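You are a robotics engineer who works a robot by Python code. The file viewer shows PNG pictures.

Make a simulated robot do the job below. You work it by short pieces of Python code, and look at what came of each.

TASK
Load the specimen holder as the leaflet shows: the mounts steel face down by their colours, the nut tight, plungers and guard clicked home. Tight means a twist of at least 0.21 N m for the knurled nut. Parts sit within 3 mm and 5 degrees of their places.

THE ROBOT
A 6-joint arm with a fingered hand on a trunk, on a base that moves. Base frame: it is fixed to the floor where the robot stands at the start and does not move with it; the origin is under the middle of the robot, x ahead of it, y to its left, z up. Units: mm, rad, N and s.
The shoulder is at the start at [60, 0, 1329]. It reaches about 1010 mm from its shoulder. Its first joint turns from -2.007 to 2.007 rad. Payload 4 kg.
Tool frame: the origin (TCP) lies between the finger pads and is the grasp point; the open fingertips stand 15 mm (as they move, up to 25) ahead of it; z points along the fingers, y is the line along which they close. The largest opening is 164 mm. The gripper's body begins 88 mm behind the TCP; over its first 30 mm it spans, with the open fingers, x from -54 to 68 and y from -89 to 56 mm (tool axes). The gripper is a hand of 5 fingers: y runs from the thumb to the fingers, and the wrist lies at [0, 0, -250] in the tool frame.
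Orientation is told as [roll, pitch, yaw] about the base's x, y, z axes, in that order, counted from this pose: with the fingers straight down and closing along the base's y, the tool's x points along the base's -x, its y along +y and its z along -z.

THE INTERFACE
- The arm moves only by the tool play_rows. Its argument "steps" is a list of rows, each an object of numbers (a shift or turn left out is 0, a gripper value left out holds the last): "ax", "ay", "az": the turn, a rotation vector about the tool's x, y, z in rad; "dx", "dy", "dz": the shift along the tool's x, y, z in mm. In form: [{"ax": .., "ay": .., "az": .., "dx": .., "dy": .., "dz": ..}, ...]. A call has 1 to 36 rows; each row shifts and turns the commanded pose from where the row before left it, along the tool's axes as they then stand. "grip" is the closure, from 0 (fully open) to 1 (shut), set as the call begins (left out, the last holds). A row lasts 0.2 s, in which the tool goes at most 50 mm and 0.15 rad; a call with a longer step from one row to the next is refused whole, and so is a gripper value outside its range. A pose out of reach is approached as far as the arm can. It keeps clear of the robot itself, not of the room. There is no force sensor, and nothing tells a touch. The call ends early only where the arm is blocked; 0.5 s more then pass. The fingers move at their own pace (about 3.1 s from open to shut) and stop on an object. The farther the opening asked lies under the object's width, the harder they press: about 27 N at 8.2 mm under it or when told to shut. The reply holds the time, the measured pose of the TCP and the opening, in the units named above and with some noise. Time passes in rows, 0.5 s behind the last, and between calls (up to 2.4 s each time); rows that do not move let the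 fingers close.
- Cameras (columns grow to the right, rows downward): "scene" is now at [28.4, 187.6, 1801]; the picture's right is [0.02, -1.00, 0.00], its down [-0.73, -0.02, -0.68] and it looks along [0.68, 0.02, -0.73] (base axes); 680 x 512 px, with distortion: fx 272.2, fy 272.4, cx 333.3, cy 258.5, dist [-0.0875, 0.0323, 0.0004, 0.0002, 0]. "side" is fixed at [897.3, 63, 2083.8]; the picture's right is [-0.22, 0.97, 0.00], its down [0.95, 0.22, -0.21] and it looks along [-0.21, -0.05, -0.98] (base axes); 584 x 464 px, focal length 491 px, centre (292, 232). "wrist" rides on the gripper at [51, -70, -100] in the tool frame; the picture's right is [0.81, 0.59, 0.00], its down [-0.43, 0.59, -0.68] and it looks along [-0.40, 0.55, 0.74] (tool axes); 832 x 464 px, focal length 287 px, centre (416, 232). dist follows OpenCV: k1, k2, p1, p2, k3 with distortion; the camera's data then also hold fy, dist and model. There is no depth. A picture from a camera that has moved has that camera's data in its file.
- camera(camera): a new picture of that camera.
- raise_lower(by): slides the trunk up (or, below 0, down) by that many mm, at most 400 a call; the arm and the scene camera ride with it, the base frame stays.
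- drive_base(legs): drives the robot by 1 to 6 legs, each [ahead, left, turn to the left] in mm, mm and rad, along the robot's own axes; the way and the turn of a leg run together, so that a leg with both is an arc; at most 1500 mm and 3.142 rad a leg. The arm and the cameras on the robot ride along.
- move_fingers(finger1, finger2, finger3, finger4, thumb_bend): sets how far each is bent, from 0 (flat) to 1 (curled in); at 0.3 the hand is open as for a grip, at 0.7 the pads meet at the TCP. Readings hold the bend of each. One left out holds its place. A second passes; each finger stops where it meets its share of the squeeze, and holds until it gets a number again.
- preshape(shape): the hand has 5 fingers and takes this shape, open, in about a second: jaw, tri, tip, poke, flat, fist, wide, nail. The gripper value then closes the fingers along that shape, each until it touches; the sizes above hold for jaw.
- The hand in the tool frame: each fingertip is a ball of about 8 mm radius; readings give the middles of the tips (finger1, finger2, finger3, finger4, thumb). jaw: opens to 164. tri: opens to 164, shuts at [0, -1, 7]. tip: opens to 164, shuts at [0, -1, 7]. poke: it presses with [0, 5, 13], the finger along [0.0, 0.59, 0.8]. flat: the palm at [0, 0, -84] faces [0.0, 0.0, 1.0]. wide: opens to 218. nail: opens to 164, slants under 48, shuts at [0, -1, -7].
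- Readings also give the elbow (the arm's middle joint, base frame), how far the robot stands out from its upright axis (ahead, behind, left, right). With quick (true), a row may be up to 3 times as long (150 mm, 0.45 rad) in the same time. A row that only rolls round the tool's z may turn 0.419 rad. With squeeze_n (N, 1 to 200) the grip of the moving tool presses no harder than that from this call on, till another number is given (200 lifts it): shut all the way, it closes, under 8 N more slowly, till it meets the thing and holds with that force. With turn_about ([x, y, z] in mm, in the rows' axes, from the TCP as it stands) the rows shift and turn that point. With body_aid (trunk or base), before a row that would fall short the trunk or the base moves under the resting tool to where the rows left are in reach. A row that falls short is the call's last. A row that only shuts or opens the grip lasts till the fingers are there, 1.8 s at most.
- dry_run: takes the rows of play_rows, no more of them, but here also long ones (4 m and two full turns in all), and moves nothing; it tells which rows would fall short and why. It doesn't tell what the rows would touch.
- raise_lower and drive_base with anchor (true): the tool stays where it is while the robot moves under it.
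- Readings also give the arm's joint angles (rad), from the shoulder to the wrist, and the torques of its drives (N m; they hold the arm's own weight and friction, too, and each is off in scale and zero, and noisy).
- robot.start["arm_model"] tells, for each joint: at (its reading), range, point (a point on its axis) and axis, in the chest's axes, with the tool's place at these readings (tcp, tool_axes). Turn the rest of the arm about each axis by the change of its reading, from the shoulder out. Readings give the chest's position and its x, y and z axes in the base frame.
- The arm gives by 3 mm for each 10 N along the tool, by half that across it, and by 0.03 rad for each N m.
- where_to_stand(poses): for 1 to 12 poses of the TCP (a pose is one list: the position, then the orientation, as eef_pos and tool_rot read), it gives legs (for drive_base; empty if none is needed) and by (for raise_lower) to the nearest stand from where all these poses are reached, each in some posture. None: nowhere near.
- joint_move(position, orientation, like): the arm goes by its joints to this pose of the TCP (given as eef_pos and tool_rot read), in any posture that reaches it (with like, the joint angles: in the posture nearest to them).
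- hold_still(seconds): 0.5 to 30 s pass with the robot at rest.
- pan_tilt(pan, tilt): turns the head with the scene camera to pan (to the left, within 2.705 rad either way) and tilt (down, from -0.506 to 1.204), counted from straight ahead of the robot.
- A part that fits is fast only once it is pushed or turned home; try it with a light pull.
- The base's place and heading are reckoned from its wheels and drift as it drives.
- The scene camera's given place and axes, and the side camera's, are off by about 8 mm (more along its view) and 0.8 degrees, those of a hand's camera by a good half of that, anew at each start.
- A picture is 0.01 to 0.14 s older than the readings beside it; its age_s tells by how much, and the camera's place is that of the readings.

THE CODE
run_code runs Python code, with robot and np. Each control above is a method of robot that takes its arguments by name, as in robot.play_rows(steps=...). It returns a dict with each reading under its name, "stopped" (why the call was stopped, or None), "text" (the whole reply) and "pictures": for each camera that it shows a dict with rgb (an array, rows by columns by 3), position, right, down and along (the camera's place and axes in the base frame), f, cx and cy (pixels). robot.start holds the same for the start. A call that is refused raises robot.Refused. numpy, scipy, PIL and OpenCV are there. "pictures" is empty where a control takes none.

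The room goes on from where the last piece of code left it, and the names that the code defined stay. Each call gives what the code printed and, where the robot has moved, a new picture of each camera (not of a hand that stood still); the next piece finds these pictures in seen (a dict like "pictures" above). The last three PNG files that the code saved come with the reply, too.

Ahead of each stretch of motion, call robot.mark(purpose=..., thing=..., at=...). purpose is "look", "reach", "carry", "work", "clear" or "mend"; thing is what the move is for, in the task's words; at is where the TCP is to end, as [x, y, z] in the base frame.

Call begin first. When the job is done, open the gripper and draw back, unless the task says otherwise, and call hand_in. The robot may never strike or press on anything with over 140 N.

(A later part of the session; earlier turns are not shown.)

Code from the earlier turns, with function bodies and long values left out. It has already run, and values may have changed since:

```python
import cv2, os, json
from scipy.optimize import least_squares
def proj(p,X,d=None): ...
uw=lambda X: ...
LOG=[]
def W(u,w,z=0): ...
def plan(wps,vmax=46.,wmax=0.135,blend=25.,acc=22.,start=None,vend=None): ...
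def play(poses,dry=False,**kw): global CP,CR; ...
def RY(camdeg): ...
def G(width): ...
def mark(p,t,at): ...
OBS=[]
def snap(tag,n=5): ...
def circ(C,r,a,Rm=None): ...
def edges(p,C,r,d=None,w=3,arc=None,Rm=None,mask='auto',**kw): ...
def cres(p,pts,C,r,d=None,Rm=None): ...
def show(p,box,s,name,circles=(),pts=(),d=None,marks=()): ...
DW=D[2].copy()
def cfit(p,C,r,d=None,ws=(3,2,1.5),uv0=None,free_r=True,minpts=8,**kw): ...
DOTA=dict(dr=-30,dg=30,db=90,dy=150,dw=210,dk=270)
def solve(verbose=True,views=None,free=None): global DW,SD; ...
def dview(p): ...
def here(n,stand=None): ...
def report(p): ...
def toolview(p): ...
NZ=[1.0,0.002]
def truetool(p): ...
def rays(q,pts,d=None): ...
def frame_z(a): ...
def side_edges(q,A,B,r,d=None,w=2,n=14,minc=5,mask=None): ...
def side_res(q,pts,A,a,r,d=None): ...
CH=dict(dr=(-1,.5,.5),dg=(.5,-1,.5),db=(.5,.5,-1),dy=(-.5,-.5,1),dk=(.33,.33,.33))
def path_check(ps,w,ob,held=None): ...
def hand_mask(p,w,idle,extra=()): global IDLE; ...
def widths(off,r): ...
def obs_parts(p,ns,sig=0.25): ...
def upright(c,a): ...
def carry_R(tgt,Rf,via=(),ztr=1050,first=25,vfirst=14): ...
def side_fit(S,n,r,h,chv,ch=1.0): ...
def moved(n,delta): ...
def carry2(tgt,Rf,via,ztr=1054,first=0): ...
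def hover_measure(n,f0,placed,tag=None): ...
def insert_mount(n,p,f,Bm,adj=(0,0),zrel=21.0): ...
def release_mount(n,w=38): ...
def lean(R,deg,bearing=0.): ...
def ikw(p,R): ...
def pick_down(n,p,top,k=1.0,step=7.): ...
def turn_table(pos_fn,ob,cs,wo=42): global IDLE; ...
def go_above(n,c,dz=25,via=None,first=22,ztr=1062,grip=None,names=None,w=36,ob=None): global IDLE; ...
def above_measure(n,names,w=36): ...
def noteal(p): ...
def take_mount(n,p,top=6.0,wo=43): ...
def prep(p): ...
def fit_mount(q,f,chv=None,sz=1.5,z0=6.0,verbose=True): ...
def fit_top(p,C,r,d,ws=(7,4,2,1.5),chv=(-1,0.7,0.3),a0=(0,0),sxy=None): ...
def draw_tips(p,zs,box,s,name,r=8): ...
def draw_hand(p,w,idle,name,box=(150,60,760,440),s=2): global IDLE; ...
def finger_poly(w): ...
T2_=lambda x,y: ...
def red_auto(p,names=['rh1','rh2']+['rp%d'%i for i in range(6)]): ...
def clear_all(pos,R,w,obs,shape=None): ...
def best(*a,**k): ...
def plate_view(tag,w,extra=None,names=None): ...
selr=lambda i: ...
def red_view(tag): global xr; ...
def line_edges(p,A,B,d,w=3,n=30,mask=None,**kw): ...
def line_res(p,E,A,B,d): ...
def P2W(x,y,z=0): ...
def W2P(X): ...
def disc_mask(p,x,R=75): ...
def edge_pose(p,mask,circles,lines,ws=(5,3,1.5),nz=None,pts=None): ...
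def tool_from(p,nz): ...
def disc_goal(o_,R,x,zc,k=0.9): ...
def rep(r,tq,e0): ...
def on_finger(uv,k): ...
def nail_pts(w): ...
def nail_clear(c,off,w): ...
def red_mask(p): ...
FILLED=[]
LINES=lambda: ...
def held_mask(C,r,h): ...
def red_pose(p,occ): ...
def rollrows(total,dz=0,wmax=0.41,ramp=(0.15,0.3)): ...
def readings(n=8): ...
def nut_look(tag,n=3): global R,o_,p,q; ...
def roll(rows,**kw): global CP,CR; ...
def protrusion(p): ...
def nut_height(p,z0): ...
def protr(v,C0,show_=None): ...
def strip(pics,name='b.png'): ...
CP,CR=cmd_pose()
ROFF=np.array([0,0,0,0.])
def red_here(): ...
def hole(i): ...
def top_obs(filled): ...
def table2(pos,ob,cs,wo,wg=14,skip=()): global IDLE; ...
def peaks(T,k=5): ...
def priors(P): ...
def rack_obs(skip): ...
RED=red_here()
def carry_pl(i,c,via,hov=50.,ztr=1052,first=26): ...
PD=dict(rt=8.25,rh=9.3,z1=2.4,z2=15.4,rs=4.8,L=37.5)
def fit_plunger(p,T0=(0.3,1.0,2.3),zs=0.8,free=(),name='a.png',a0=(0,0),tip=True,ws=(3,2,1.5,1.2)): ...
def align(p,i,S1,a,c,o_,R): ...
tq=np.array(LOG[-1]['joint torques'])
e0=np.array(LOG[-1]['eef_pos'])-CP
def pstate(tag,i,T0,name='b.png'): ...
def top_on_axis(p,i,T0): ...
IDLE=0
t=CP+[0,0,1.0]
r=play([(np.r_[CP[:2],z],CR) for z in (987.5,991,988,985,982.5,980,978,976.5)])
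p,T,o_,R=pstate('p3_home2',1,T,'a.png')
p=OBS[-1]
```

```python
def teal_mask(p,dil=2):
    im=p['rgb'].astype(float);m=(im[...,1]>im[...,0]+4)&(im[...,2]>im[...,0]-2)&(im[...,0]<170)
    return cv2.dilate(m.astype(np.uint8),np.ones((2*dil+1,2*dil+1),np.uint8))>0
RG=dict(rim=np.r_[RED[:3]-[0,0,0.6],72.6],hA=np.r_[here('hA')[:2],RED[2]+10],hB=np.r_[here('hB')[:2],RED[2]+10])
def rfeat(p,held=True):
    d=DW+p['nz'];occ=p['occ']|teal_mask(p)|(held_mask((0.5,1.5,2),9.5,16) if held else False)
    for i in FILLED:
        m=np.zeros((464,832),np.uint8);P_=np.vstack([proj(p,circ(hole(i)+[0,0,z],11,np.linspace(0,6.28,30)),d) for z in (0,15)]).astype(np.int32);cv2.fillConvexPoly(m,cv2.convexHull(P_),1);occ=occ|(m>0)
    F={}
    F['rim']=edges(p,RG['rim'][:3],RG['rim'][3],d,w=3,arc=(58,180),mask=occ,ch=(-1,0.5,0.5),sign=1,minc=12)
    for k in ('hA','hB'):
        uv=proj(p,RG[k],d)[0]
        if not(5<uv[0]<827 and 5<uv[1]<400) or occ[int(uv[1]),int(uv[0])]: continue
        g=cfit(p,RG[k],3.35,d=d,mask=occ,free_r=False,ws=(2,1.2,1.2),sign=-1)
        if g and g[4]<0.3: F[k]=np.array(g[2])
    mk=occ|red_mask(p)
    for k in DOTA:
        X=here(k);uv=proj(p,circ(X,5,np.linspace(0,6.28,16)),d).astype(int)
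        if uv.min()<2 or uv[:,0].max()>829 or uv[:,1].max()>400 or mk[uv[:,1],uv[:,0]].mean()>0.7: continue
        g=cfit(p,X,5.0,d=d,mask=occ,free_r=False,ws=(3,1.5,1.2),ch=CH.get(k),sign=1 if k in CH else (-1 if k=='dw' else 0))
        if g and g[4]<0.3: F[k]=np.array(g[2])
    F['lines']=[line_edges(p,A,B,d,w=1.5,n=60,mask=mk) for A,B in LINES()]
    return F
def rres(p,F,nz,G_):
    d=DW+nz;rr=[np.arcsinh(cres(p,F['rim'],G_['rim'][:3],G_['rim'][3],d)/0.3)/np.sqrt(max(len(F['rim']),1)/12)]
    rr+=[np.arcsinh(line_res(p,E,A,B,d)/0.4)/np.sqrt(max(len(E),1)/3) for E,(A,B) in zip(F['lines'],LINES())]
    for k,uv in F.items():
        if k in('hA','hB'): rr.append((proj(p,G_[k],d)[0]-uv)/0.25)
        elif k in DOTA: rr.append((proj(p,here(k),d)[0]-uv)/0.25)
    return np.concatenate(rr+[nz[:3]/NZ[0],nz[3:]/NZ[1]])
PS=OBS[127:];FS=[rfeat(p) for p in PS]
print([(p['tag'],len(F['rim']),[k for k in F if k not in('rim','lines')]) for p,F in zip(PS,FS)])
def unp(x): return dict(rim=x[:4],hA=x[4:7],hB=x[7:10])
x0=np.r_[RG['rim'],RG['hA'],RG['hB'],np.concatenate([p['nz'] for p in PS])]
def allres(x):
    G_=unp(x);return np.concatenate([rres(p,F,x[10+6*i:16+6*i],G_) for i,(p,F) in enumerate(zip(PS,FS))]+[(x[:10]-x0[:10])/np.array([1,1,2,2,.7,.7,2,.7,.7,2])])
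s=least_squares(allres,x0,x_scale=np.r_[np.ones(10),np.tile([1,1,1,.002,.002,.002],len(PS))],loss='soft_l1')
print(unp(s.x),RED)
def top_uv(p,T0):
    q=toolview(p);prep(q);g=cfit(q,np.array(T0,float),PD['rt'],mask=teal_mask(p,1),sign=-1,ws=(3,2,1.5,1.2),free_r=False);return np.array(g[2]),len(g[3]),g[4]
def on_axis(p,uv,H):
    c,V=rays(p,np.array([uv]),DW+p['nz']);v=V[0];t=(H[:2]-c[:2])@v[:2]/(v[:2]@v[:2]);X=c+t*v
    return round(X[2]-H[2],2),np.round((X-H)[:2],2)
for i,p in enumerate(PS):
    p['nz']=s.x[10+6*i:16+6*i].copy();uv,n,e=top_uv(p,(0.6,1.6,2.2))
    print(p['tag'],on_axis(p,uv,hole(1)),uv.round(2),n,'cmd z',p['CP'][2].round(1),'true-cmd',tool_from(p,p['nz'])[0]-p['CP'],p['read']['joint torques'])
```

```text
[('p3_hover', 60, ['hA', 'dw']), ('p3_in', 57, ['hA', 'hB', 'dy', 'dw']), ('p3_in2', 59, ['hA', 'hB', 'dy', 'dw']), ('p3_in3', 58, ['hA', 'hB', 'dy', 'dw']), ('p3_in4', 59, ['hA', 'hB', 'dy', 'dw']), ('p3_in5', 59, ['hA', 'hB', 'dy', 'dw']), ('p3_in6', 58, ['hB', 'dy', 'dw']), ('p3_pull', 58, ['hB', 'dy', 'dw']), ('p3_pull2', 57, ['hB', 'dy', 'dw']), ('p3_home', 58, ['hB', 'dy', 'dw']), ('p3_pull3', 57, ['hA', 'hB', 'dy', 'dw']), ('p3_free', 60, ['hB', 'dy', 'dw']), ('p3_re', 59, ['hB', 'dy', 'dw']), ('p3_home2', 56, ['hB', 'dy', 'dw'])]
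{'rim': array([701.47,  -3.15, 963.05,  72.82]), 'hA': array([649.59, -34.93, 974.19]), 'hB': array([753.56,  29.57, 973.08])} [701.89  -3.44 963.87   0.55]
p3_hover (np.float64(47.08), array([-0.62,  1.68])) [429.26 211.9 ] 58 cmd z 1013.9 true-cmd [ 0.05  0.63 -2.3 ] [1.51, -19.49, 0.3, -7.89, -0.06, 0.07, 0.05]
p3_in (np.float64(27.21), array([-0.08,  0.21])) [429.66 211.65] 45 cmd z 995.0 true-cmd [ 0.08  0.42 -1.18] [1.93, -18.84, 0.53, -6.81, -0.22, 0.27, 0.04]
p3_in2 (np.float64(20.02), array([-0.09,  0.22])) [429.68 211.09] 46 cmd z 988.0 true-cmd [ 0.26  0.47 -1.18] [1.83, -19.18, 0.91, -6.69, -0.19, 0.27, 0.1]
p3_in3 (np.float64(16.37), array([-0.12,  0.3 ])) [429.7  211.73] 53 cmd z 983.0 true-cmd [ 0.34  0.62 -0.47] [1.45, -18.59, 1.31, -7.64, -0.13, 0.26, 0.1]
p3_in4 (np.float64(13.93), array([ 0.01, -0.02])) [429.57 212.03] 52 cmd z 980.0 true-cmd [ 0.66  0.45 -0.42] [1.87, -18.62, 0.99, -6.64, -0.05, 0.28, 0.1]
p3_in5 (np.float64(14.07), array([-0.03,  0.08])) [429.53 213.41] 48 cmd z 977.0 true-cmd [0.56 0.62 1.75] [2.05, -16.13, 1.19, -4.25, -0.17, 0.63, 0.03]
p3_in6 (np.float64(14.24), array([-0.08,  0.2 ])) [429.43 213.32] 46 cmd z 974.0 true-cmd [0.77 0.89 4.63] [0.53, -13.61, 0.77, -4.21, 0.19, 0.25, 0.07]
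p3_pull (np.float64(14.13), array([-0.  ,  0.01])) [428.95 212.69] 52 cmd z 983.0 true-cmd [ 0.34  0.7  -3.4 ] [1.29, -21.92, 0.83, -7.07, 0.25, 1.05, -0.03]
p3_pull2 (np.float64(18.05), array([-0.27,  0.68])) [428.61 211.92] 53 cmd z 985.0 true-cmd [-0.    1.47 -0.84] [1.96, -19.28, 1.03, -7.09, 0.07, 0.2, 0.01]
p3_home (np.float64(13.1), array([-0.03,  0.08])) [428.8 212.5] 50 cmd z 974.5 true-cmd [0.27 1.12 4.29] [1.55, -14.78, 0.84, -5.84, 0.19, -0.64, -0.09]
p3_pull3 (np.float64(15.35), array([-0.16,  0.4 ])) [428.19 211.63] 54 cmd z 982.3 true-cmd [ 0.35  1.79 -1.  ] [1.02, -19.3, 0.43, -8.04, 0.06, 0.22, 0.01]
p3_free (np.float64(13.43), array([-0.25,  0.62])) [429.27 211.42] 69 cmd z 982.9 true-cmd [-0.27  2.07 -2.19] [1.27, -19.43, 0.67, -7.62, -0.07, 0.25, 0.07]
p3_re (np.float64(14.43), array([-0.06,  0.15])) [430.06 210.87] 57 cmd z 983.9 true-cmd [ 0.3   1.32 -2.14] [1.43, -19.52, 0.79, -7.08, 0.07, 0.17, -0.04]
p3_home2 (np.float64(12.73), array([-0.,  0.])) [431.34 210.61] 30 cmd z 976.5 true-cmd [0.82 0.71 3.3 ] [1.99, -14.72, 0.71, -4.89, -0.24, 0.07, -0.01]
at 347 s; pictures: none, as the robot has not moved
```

```python
RG=unp(s.x)
def rpose(p,occ,held=True):
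    p['occ']=occ;red_pose(p,occ|held_mask((0.5,1.5,2),9.5,40));F=rfeat(p,held)
    p['nz']=least_squares(lambda v:rres(p,F,v,RG),p['nz'],x_scale=[1,1,1,.002,.002,.002],loss='soft_l1').x
    return tool_from(p,p['nz'])
def pstate(tag,i,T0,w=17,name='a.png'):
    r=LOG[-1];p=snap(tag);o_,R=rpose(p,hand_mask(p,w,r['bend'][0]))
    uv,n,e=top_uv(p,T0);h,lat=on_axis(p,uv,hole(i));T=R.T@(hole(i)+np.r_[lat,h]-o_)
    print('true-cmd',o_-CP,'TCP over disc',round(o_[2]-RED[2],2),'top on axis',h,lat,'in tool',T,'uv',uv.round(2),n,'tips',r['fingertips'][1:3],r['fingertips'][4])
    show(toolview(p),(385,150,475,240),9,name,[(T,PD['rt'])])
    return p,T,o_,R
r=play([(np.r_[CP[:2],z],CR) for z in (974.5,972.5,971.5)]);rep(r,tq,e0)
p,T,o_,R=pstate('p3_home3',1,(1.4,2.2,3))
```

```text
t 347.5 cmd [674.5  35.8 971.5] err [ 2.1 -0.3  7.8] rot err mrad [ 1.34 -8.78 -0.05] w 14.6
torque [ 0.62 10.52  0.94  5.4  -0.2  -0.24 -0.2 ] err change [ 0.62 -0.03 10.87]
p3_home3 141 cam in cmd [  50.3   -68.36 -108.21] rot [-6.42 -8.08 -1.38]
dots 2 holes [2, 3] edges [10, 51, 23, 0] res [[-0.2, -0.2], [0.1, -0.1], [1.9, 1.6], [-2.5, -0.7]]
true-cmd [1.11 0.75 7.73] TCP over disc 15.36 top on axis 12.86 [-0.09  0.22] in tool [1.69 2.07 2.58] uv [432.06 210.97] 31 tips [[8.3, 11.2, 4.8], [-6.6, 8.5, 3.9]] [-0.6, -9.3, 3.8]
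at 348 s; pictures: scene, wrist, side, a.png
```

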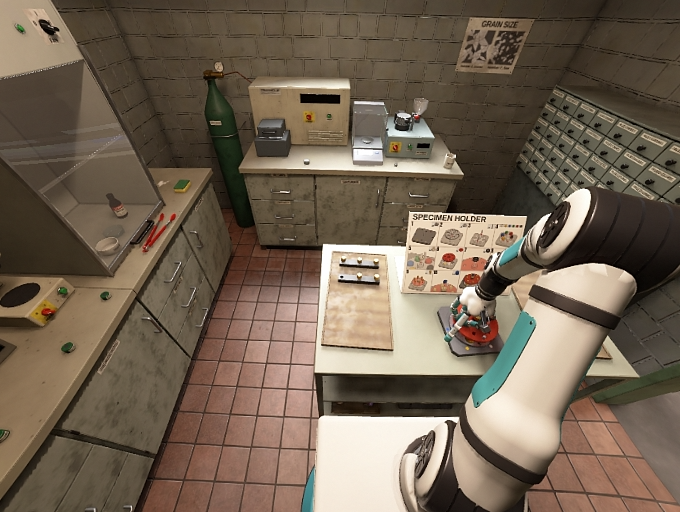

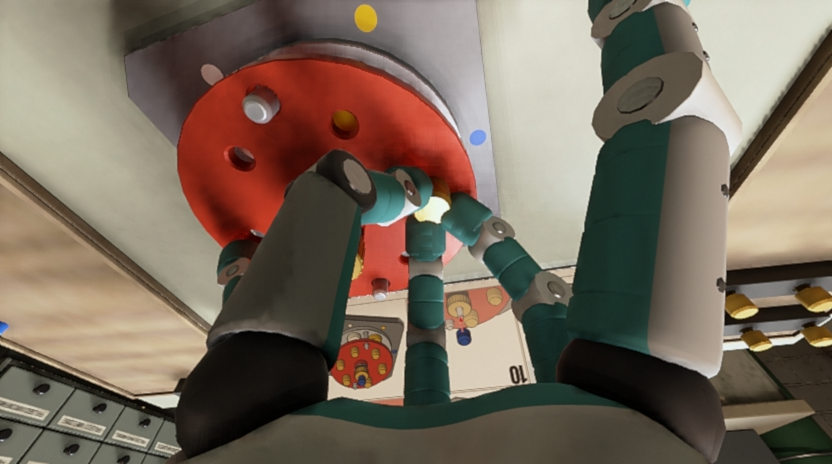

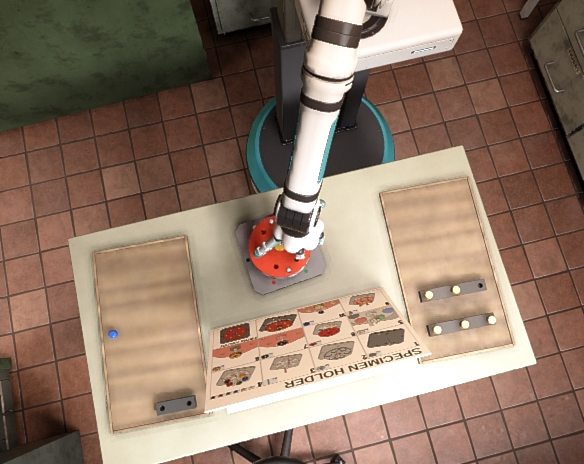

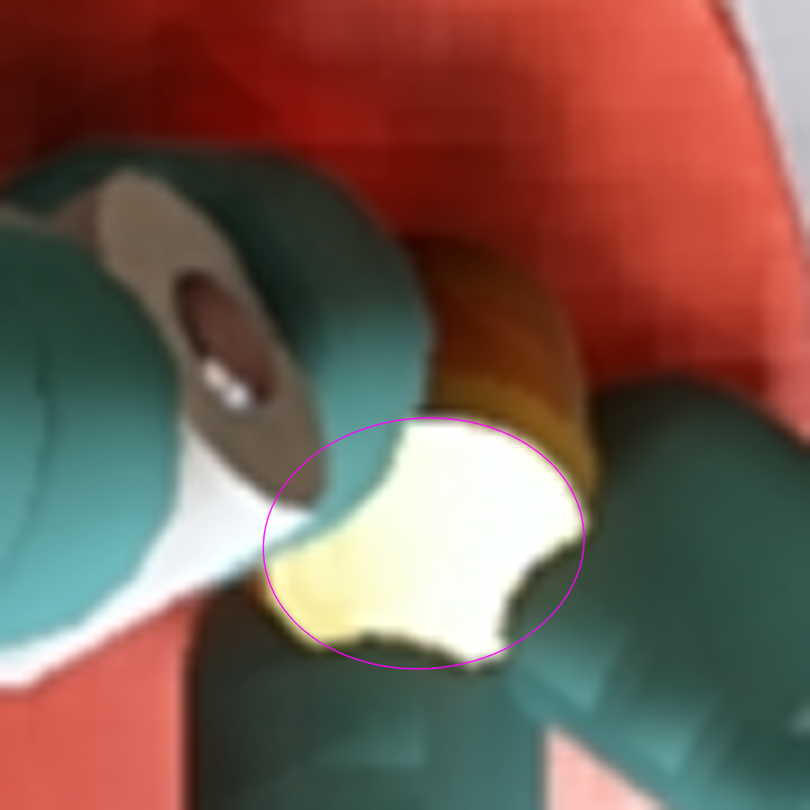

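```python
r=play([(np.r_[CP[:2],z],CR) for z in (975.5,979.5,981.5,982.7)]);rep(r,tq,e0)
p,T,o_,R=pstate('p3_pull4',1,(1.4,2.2,3))
```

```text
t 348.5 cmd [674.5  35.8 982.7] err [ 1.7  0.8 -2.4] rot err mrad [ 1.27 -2.38 -0.95] w 14.4
torque [ 0.21 -1.44  0.63 -0.89  0.09  0.18 -0.07] err change [0.22 1.07 0.67]
p3_pull4 142 cam in cmd [ 48.71 -68.98 -98.37] rot [-2.17 -5.15 -0.23]
dots 2 holes [2] edges [11, 51, 24, 0] res [[-0.2, -0.0], [-0.0, -0.2], [1.0, 1.3]]
true-cmd [ 1.02  0.72 -2.51] TCP over disc 16.32 top on axis 13.35 [-0.01  0.02] in tool [1.42 2.04 3.03] uv [431.49 210.57] 29 tips [[8.3, 11.2, 4.8], [-5.5, 8.8, 5.2]] [-0.6, -9.3, 3.8]
at 349 s; pictures: scene, wrist, side, a.png
```

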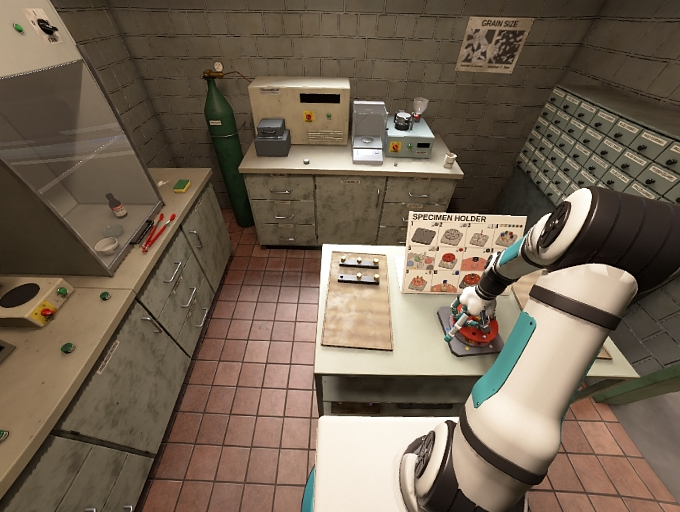

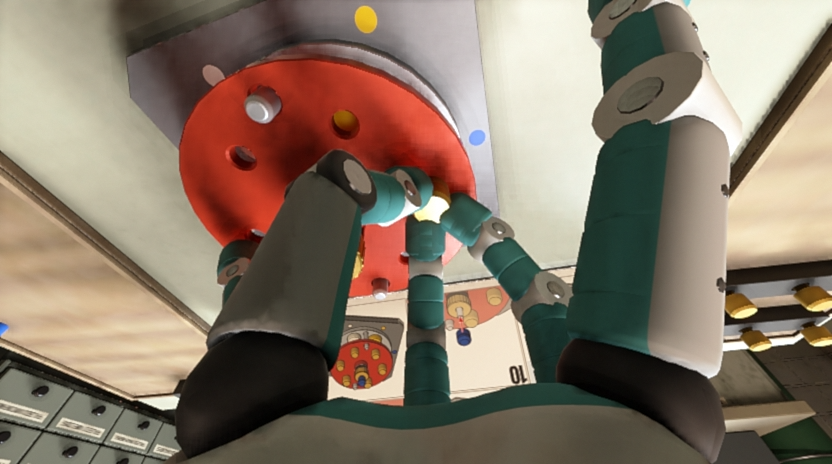

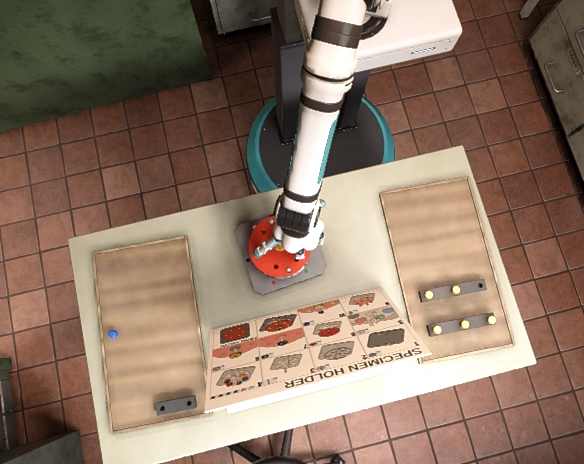

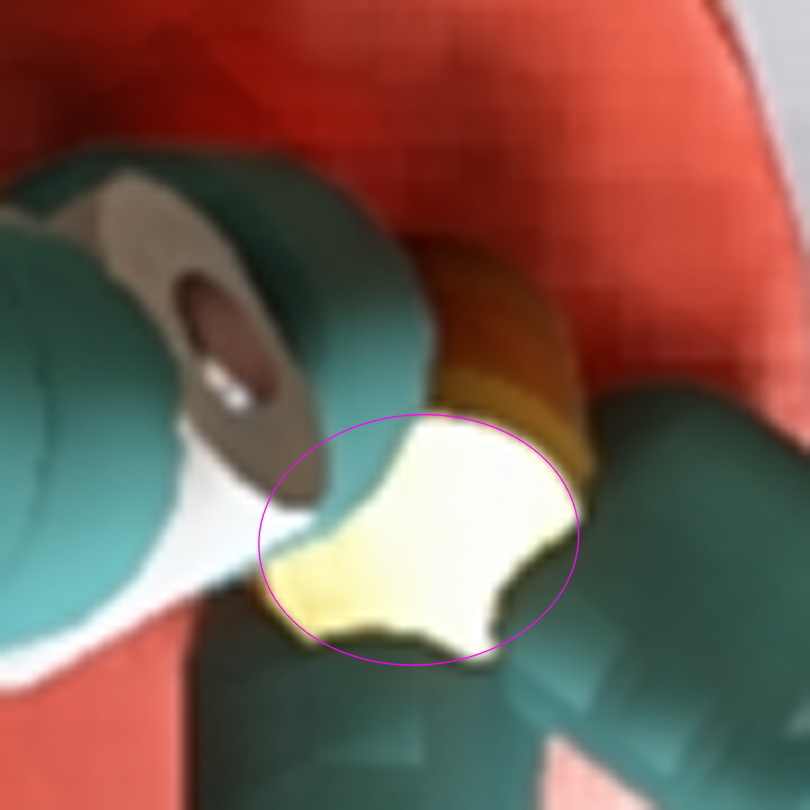

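```python
r=play([(CP+[0,0,1.5],CR)]);rep(r,tq,e0)
p,T,o_,R=pstate('p3_pull5',1,(1.4,2.2,3))
```

```text
t 349.0 cmd [674.5  35.8 984.2] err [ 1.7  0.8 -3.5] rot err mrad [-0.31 -1.15  0.11] w 14.3
torque [-0.16 -2.69  0.74 -0.42  0.16  0.11  0.  ] err change [ 0.22  1.07 -0.43]
p3_pull5 143 cam in cmd [ 48.59 -68.93 -97.27] rot [-1.76 -5.2  -0.77]
dots 2 holes [2, 3] edges [11, 49, 23, 0] res [[-0.2, -0.2], [0.2, -0.0], [1.5, 1.3], [-2.8, 0.0]]
true-cmd [ 0.92  0.6  -3.51] TCP over disc 16.82 top on axis 13.37 [ 0.04 -0.09] in tool [1.3  2.14 3.52] uv [431.36 210.17] 27 tips [[8.3, 11.2, 4.8], [-5.5, 8.8, 5.2]] [-0.6, -9.3, 3.8]
at 349 s; pictures: scene, wrist, side, a.png
```

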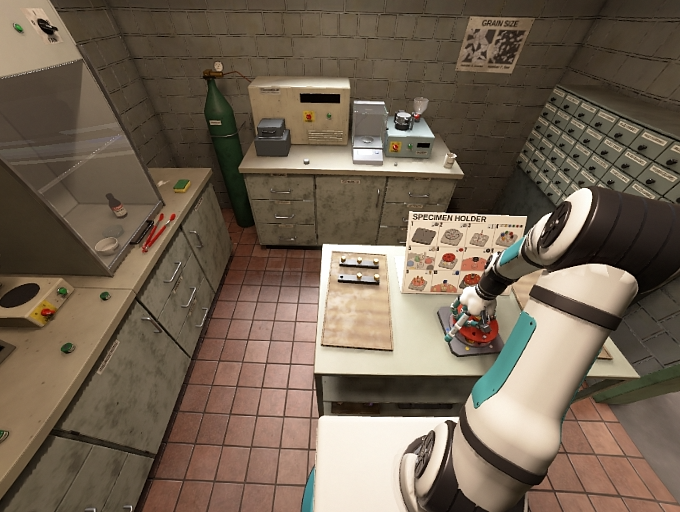

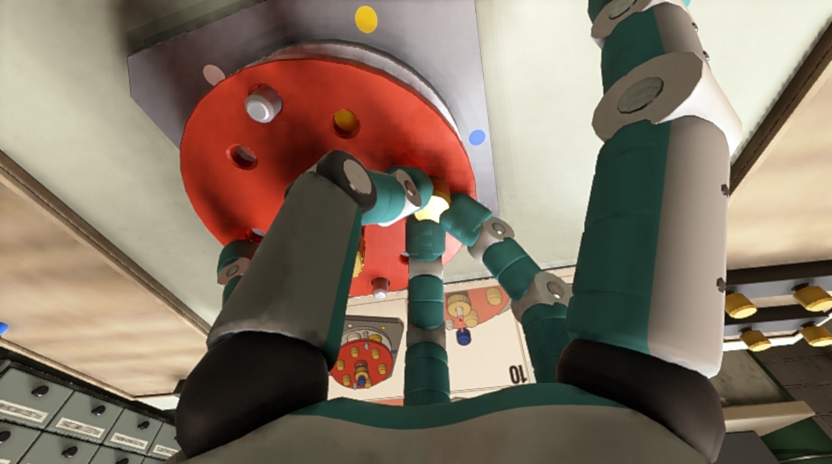

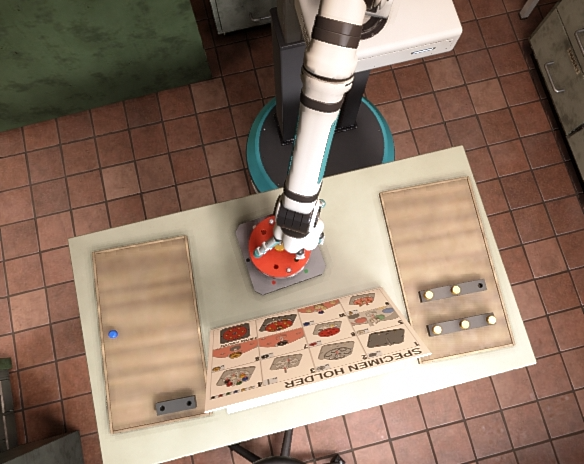

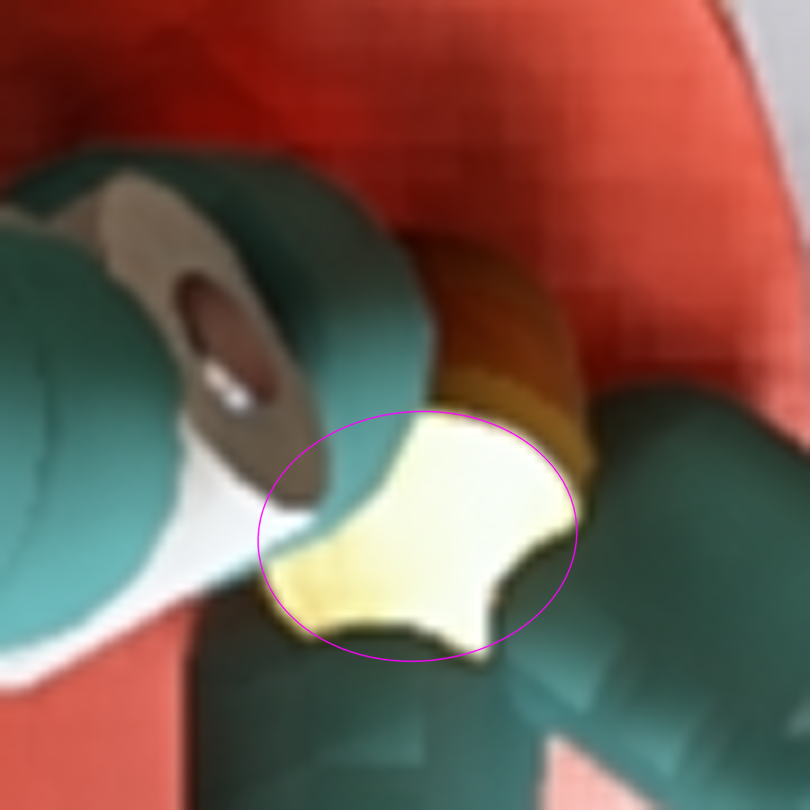

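```python
def leave(i,ease,up=30):
    "open a little, ease the pull and rise"
    P0=CP+[0,0,-ease];mark('clear','plunger',P0+[0,0,up])
    r=play([(P0,CR),(P0,CR)]+[(P0+[0,0,z],CR) for z in (3,10,20,up)],grip=G(26))
    if i not in FILLED: FILLED.append(i)
    return r
def to_rack(n,c,via,dz=25,ztr=1052):
    global IDLE
    IDLE=0;X=here(n)
    wps=[(np.r_[CP[:2],ztr],CR,25)]+via+[(np.r_[X[:2],X[2]+80],RY(c),50),(X+[0,0,dz],RY(c))]
    ps=plan(wps,vend=11);path_check(ps,34,rack_obs([]));return ps
r=leave(1,2.5)
p=snap('q1_left');o_,R=rpose(p,hand_mask(p,26,r['bend'][0]),held=False);uv,n,e=top_uv(p,R.T@(hole(1)+[0,0,13.4]-o_));print(on_axis(p,uv,hole(1)),n,e)
show(p,(330,90,520,260),5,'a.png',[(hole(1)+[0,0,13.4],8.25)],d=DW+p['nz'])
ps=to_rack('p6',193,[(W(690,0,1050),RY(183),90)]);play(ps,dry=True)
print(clear_all(here('p6')+[0,0,4],RY(193),34,rack_obs(['p6'])))
```

```text
t 350.6 cmd [ 674.5   35.8 1011.7] err [ 2.  -0.7 -1.9] rot err mrad [-1.71 -1.32  0.14] w 25.4
q1_left 144 cam in cmd [  47.    -69.11 -100.22] rot [-0.11 -6.67 -1.75]
dots 1 holes [2, 3] edges [14, 51, 20, 0] res [[-0.1, -0.1], [1.4, 1.3], [-2.1, -0.2]]
(np.float64(13.18), array([-0.05,  0.1 ])) 50 0.12224169041674197
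16 rows; least clearances [('p6', (14.2, 16)), ('q1', (23.1, 1)), ('nut', (23.5, 1)), ('rack2', (29.6, 16)), ('leaf', (31.4, 10)), ('p5', (31.4, 16))]
16 every row is in reach

{'leaf': 96.0, 'p1': 87.1, 'p2': 46.3, 'p4': 58.6, 'p5': 22.7, 'rack1': 37.9, 'rack2': 8.6, 'stud': 424.2, 'nut': 413.8, 'disc': 365.4, 'hA': 461.8, 'hB': 402.8, 'q1': 381.8}
at 351 s; pictures: scene, wrist, side, a.png
```

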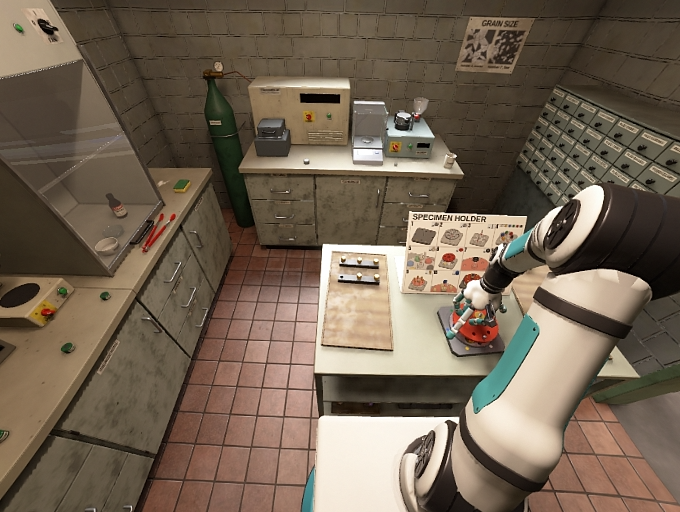

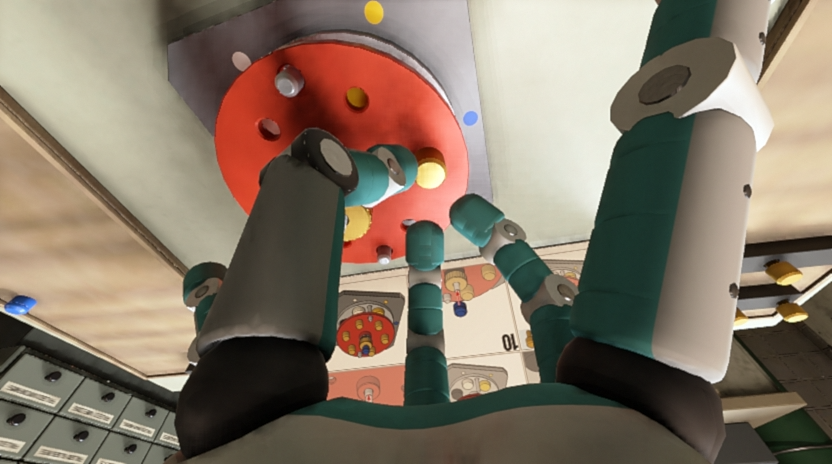

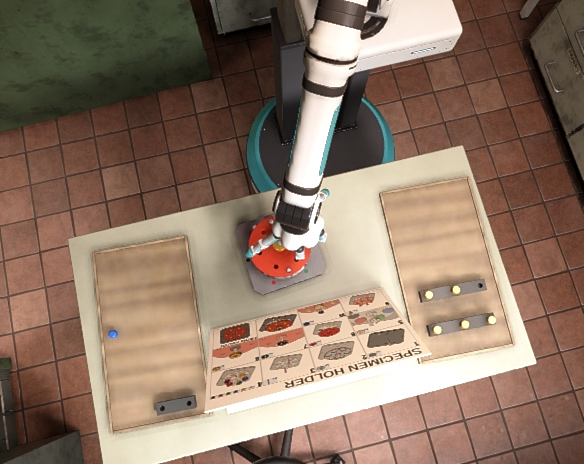

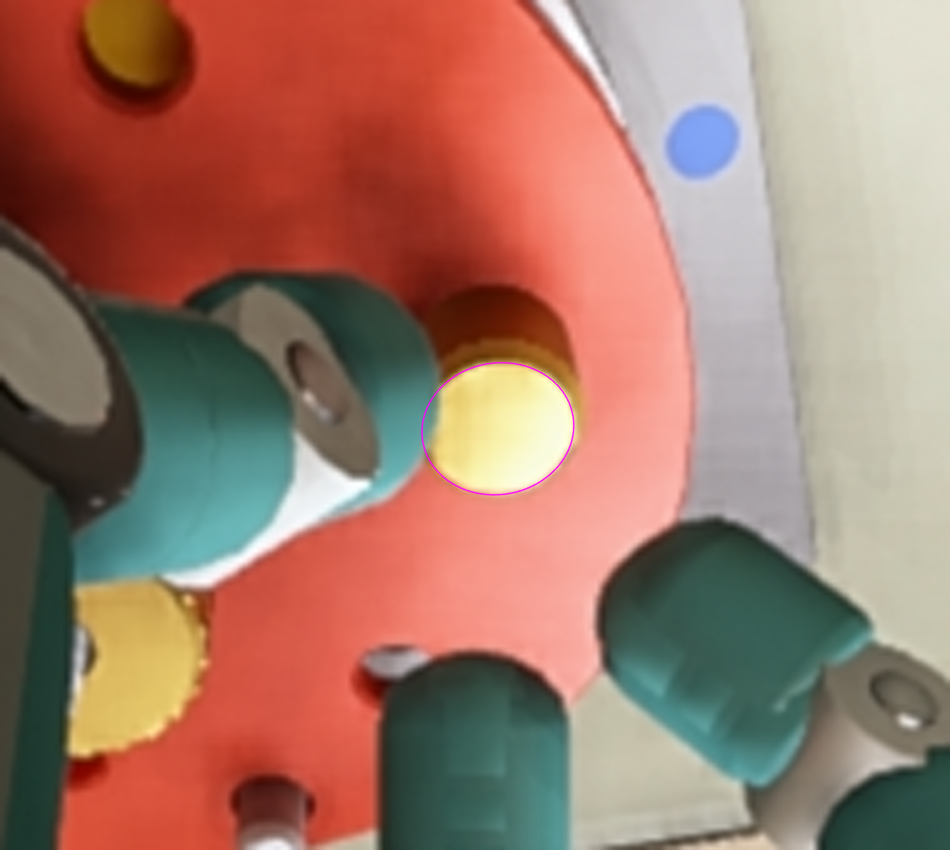

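```python
mark('reach','plunger',here('p6')+[0,0,4])
r=play(ps,grip=G(34))
def pl_measure(n,names):
    p=snap(n+'_above');p['occ']=hand_mask(p,34,0.)
    fs=obs_parts(p,names);solve(False);report(p)
    o_,R=truetool(p);print('true-cmd',o_-CP,'part - true',here(n)-o_)
    show(p,(200,50,680,350),2,'a.png',[c for f in fs.values() for c in f['circles']],d=DW);return p
p=pl_measure('p6',['p1','p2','p4','p5','p6'])
```

```text
t 354.6 cmd [761.26 507.23 974.03] err [-0.46 -1.53 -3.03] rot err mrad [-1.94  4.61  2.51] w 33.5
p6_above 145 cam in cmd [ 49.27 -71.04 -98.17] rot [ 1.78  0.01 -0.84]
skip p5 0.0 [0, 1, 0]
p6_above {'p4': (-0.0, -0.0), 'p6': (0.0, -0.0)} (array([-0.03, -0.37, -0.38]), array([ 0.25, -0.15,  0.07]))
true-cmd [-0.36 -1.64 -3.15] part - true [  0.59   1.78 -21.91]
at 355 s; pictures: scene, wrist, side, a.png
```

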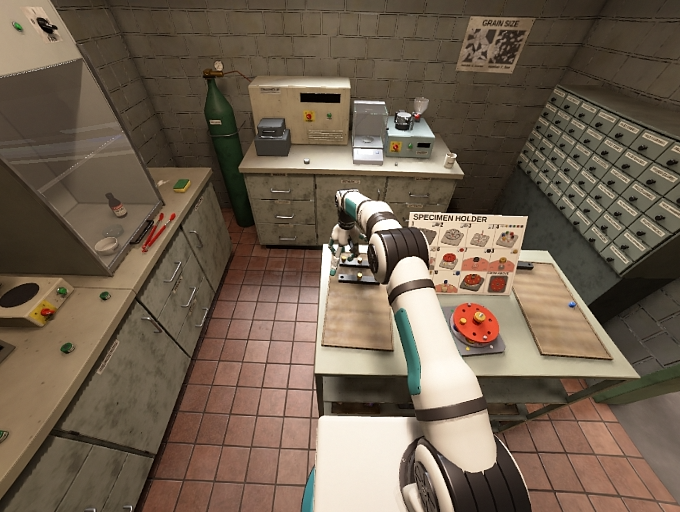

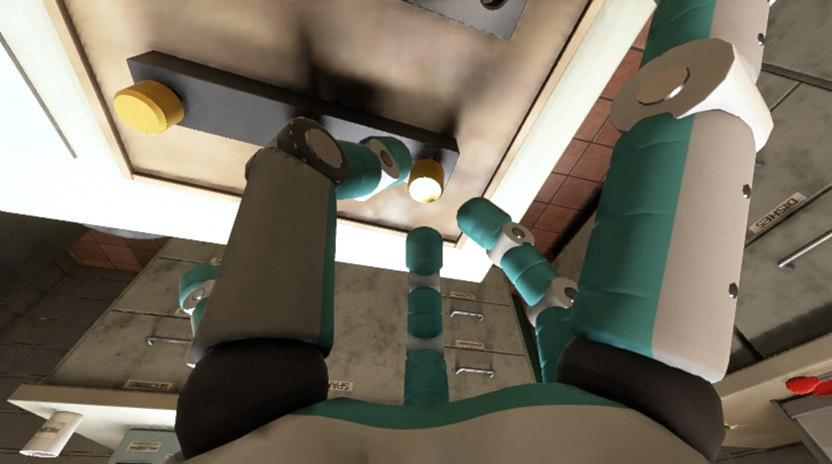

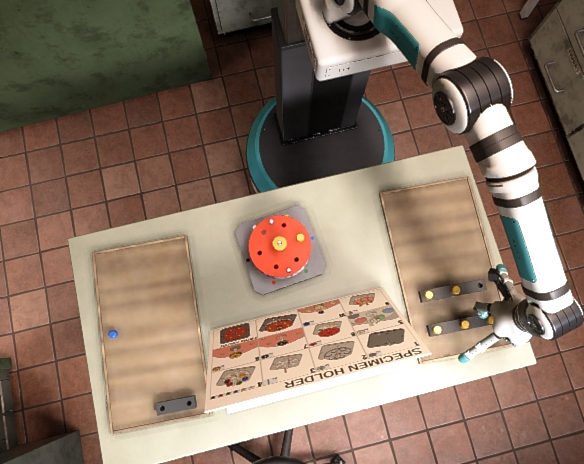

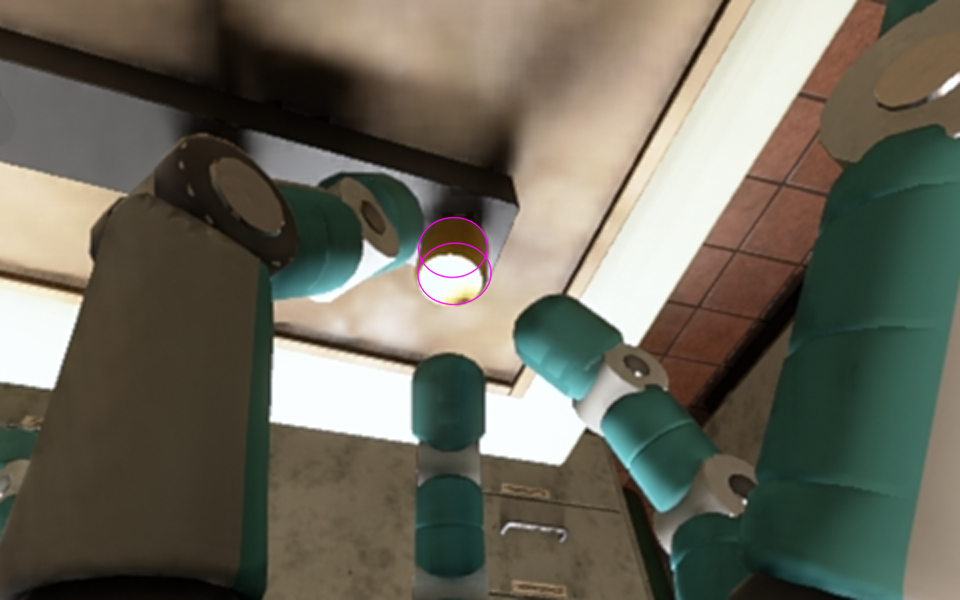

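```python
ZT=950.3
def rack_top(p,n):
    d=dview(p);g=cfit(p,np.r_[here(n)[:2],ZT],PD['rt'],d=d,mask=teal_mask(p,1),sign=-1,ws=(3,2,1.5,1.2),free_r=False)
    o_,R=truetool(p);C=g[0];print('top face',C,'vs outline',(C-here(n))[:2],len(g[3]),round(g[4],2),'in tool',R.T@(C-o_))
    uv=np.array(g[2]).astype(int);show(p,(uv[0]-35,uv[1]-45,uv[0]+35,uv[1]+30),10,'a.png',[(C,PD['rt']),(C-[0,0,15.5],9.48)],pts=[g[3]],d=d);return C
C=rack_top(p,'p6')
pp=OBS[124];_=rack_top(pp,'p3');pp=OBS[125];_=rack_top(pp,'p3');C=rack_top(p,'p6')
```

```text
top face [762.51 506.59 950.3 ] vs outline [ 1.02 -0.78] 54 0.38 in tool [-1.36  1.41 20.58]
top face [686.19 476.22 950.3 ] vs outline [-0.24  0.01] 58 0.29 in tool [ 3.86 -1.49 20.74]
top face [686.1  476.26 950.3 ] vs outline [-0.34  0.05] 70 0.16 in tool [-1.05 -0.38  2.98]
top face [762.51 506.59 950.3 ] vs outline [ 1.02 -0.78] 54 0.38 in tool [-1.36  1.41 20.58]
at 355 s; pictures: a.png
```

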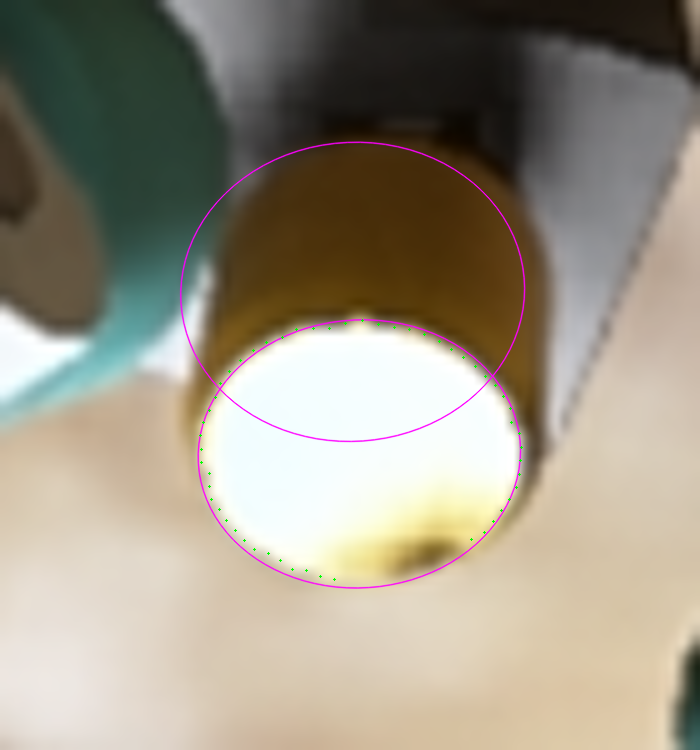

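```python
o_,R=truetool(p);T0=R.T@(C-o_)
def fit_rack(p,T0,a0=(0,0),name='a.png'):
    q=toolview(p);prep(q);mk=teal_mask(p,1);x=np.r_[T0,a0].astype(float)
    def geo(x):
        a=np.r_[x[3:5],1.];a/=np.linalg.norm(a);T=x[:3];return a,frame_z(a),T,T+a*PD['z1'],T+a*PD['z2']
    for w in (3.5,2,1.5,1.2):
        a,Rm,T,A,B=geo(x)
        E=[edges(q,T,PD['rt']-0.1,w=w,Rm=Rm,mask=mk,sign=-1,minc=15),side_edges(q,A+a,B-a,PD['rh'],w=w,n=14,mask=mk),edges(q,B,PD['rh']-0.1,w=w,arc=(0,85),Rm=Rm,mask=mk,minc=4,ch=(-0.6,-0.3,1),sign=1)]
        def res(x):
            a,Rm,T,A,B=geo(x)
            return np.r_[0.5*cres(q,E[0],T,PD['rt']-0.1,DW,Rm),side_res(q,E[1],A,a,PD['rh']),cres(q,E[2],B,PD['rh']-0.1,DW,Rm),(x[2]-T0[2])/0.2,x[3:5]/0.3]
        s=least_squares(res,x,loss='cauchy',f_scale=max(0.4,w/5),x_scale=[1,1,1,.02,.02]);x=s.x
    a,Rm,T,A,B=geo(x);uv=proj(q,T,DW)[0].astype(int)
    show(q,(uv[0]-35,uv[1]-45,uv[0]+35,uv[1]+30),10,name,[(T,PD['rt'],Rm),(B,PD['rh'],Rm)],pts=[e for e in E if len(e)])
    print('top',T,'tilt deg',np.degrees(a[:2]).round(1),'foot',T+38.5*a,[len(e) for e in E]);return T,a
T,a=fit_rack(p,T0,(0.08,0))
pp=OBS[124];_=fit_rack(pp,np.array([3.86,-1.49,20.74]),name='b.png')
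print('foot in base',o_+R@(T+38.5*a))
for k in (1,2,3,4,5,6): print(k,uw(here('p%d'%k)))
print(uw(o_+R@(T+38.5*a)),uw(o_+R@T))
```

```text
top [-1.24  1.42 20.6 ] tilt deg [4.8 2.3] foot [ 2.01  2.96 58.93] [50, 25, 28]
top [ 3.01 -0.06 23.66] tilt deg [0.5 0.3] foot [ 3.34  0.13 62.16] [54, 28, 31]
foot in base [759.53 508.83 911.95]
1 [818.92 -14.76 949.03]
2 [823.32  49.85 949.08]
3 [827.54 114.64 949.06]
4 [899.03 -20.28 949.07]
5 [902.49  44.54 949.  ]
6 [908.59 108.52 948.97]
[907.49 110.71 911.95] [909.05 107.45 950.28]
at 355 s; pictures: a.png, b.png
```

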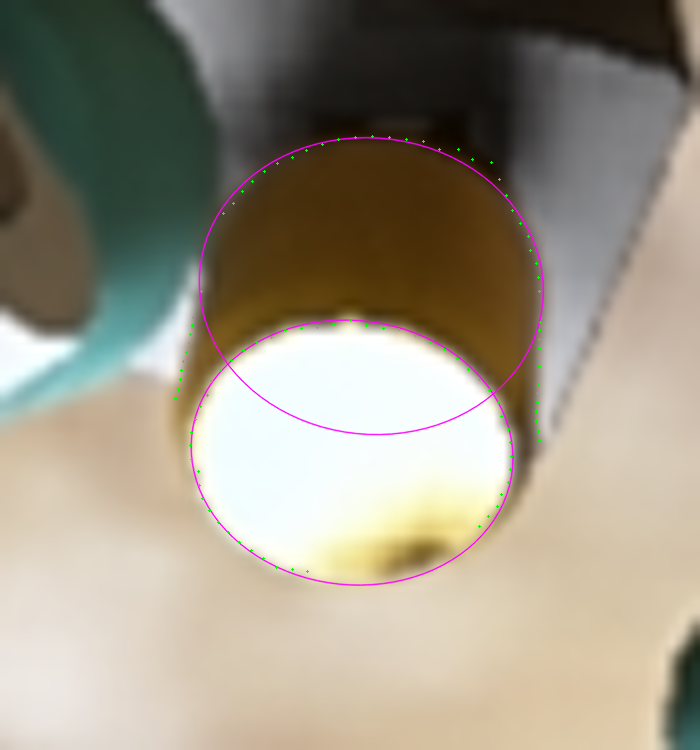

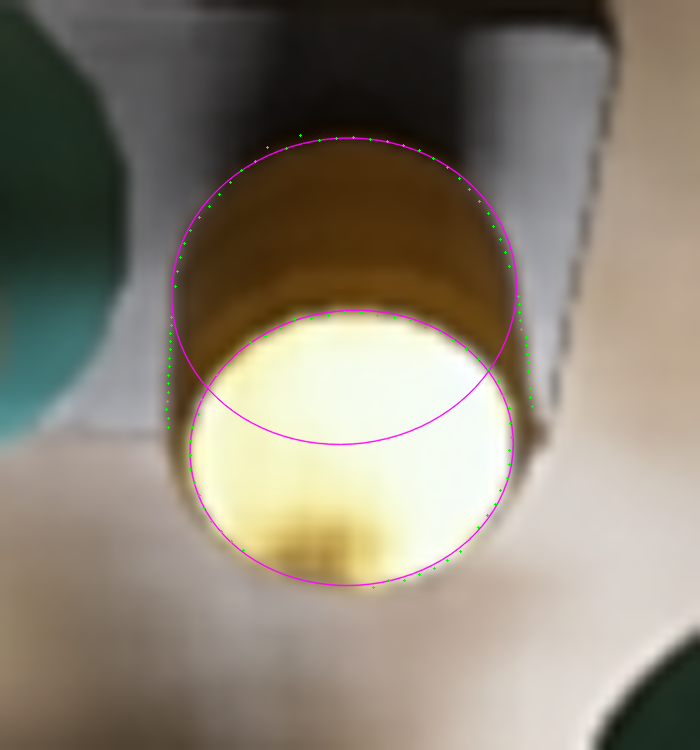

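```python
def pl_down(p,F,zt=953.0,off=(0.4,0.3),step=7.):
    o_,R=truetool(p);t=np.r_[(F-R@np.r_[off,0])[:2],zt]-(o_-CP);t1=np.r_[t[:2],CP[2]-2]
    nn=int(np.ceil((t1[2]-t[2])/step))
    return [(t1,CR)]+[(t1+(t-t1)*(i+1)/nn,CR) for i in range(nn)]
def pl_check(n,names,T0,a0):
    p=snap(n+'_down');p['occ']=hand_mask(p,34,0.)
    fs=obs_parts(p,names);solve(False);o_,R=truetool(p);print('true-cmd',o_-CP,'true z',o_[2])
    T,a=fit_rack(p,np.r_[T0[:2],o_[2]-ZT],a0);return p,T,a,o_,R
F=o_+R@(T+38.5*a);Ttop=o_+R@T
r=play(pl_down(p,F),grip=G(34))
p,T,a,o_,R=pl_check('p6',['p4'],np.array([-2.8,-1.2]),a[:2])
print('expected top in tool',R.T@(Ttop-o_))
```

```text
t 355.9 cmd [760.2  510.08 956.15] err [-0.8  -0.18 -1.65] rot err mrad [-1.94  4.61  2.51] w 33.5
p6_down 146 cam in cmd [  49.27  -69.13 -100.55] rot [ 0.58 -0.15 -2.36]
true-cmd [-0.12  0.4  -1.1 ] true z 955.047278804252
top [-3.41 -3.21  4.75] tilt deg [5.  1.8] foot [-0.07 -1.99 43.09] [67, 25, 22]
expected top in tool [-3.19 -3.17  4.77]
at 356 s; pictures: scene, wrist, side, a.png
```

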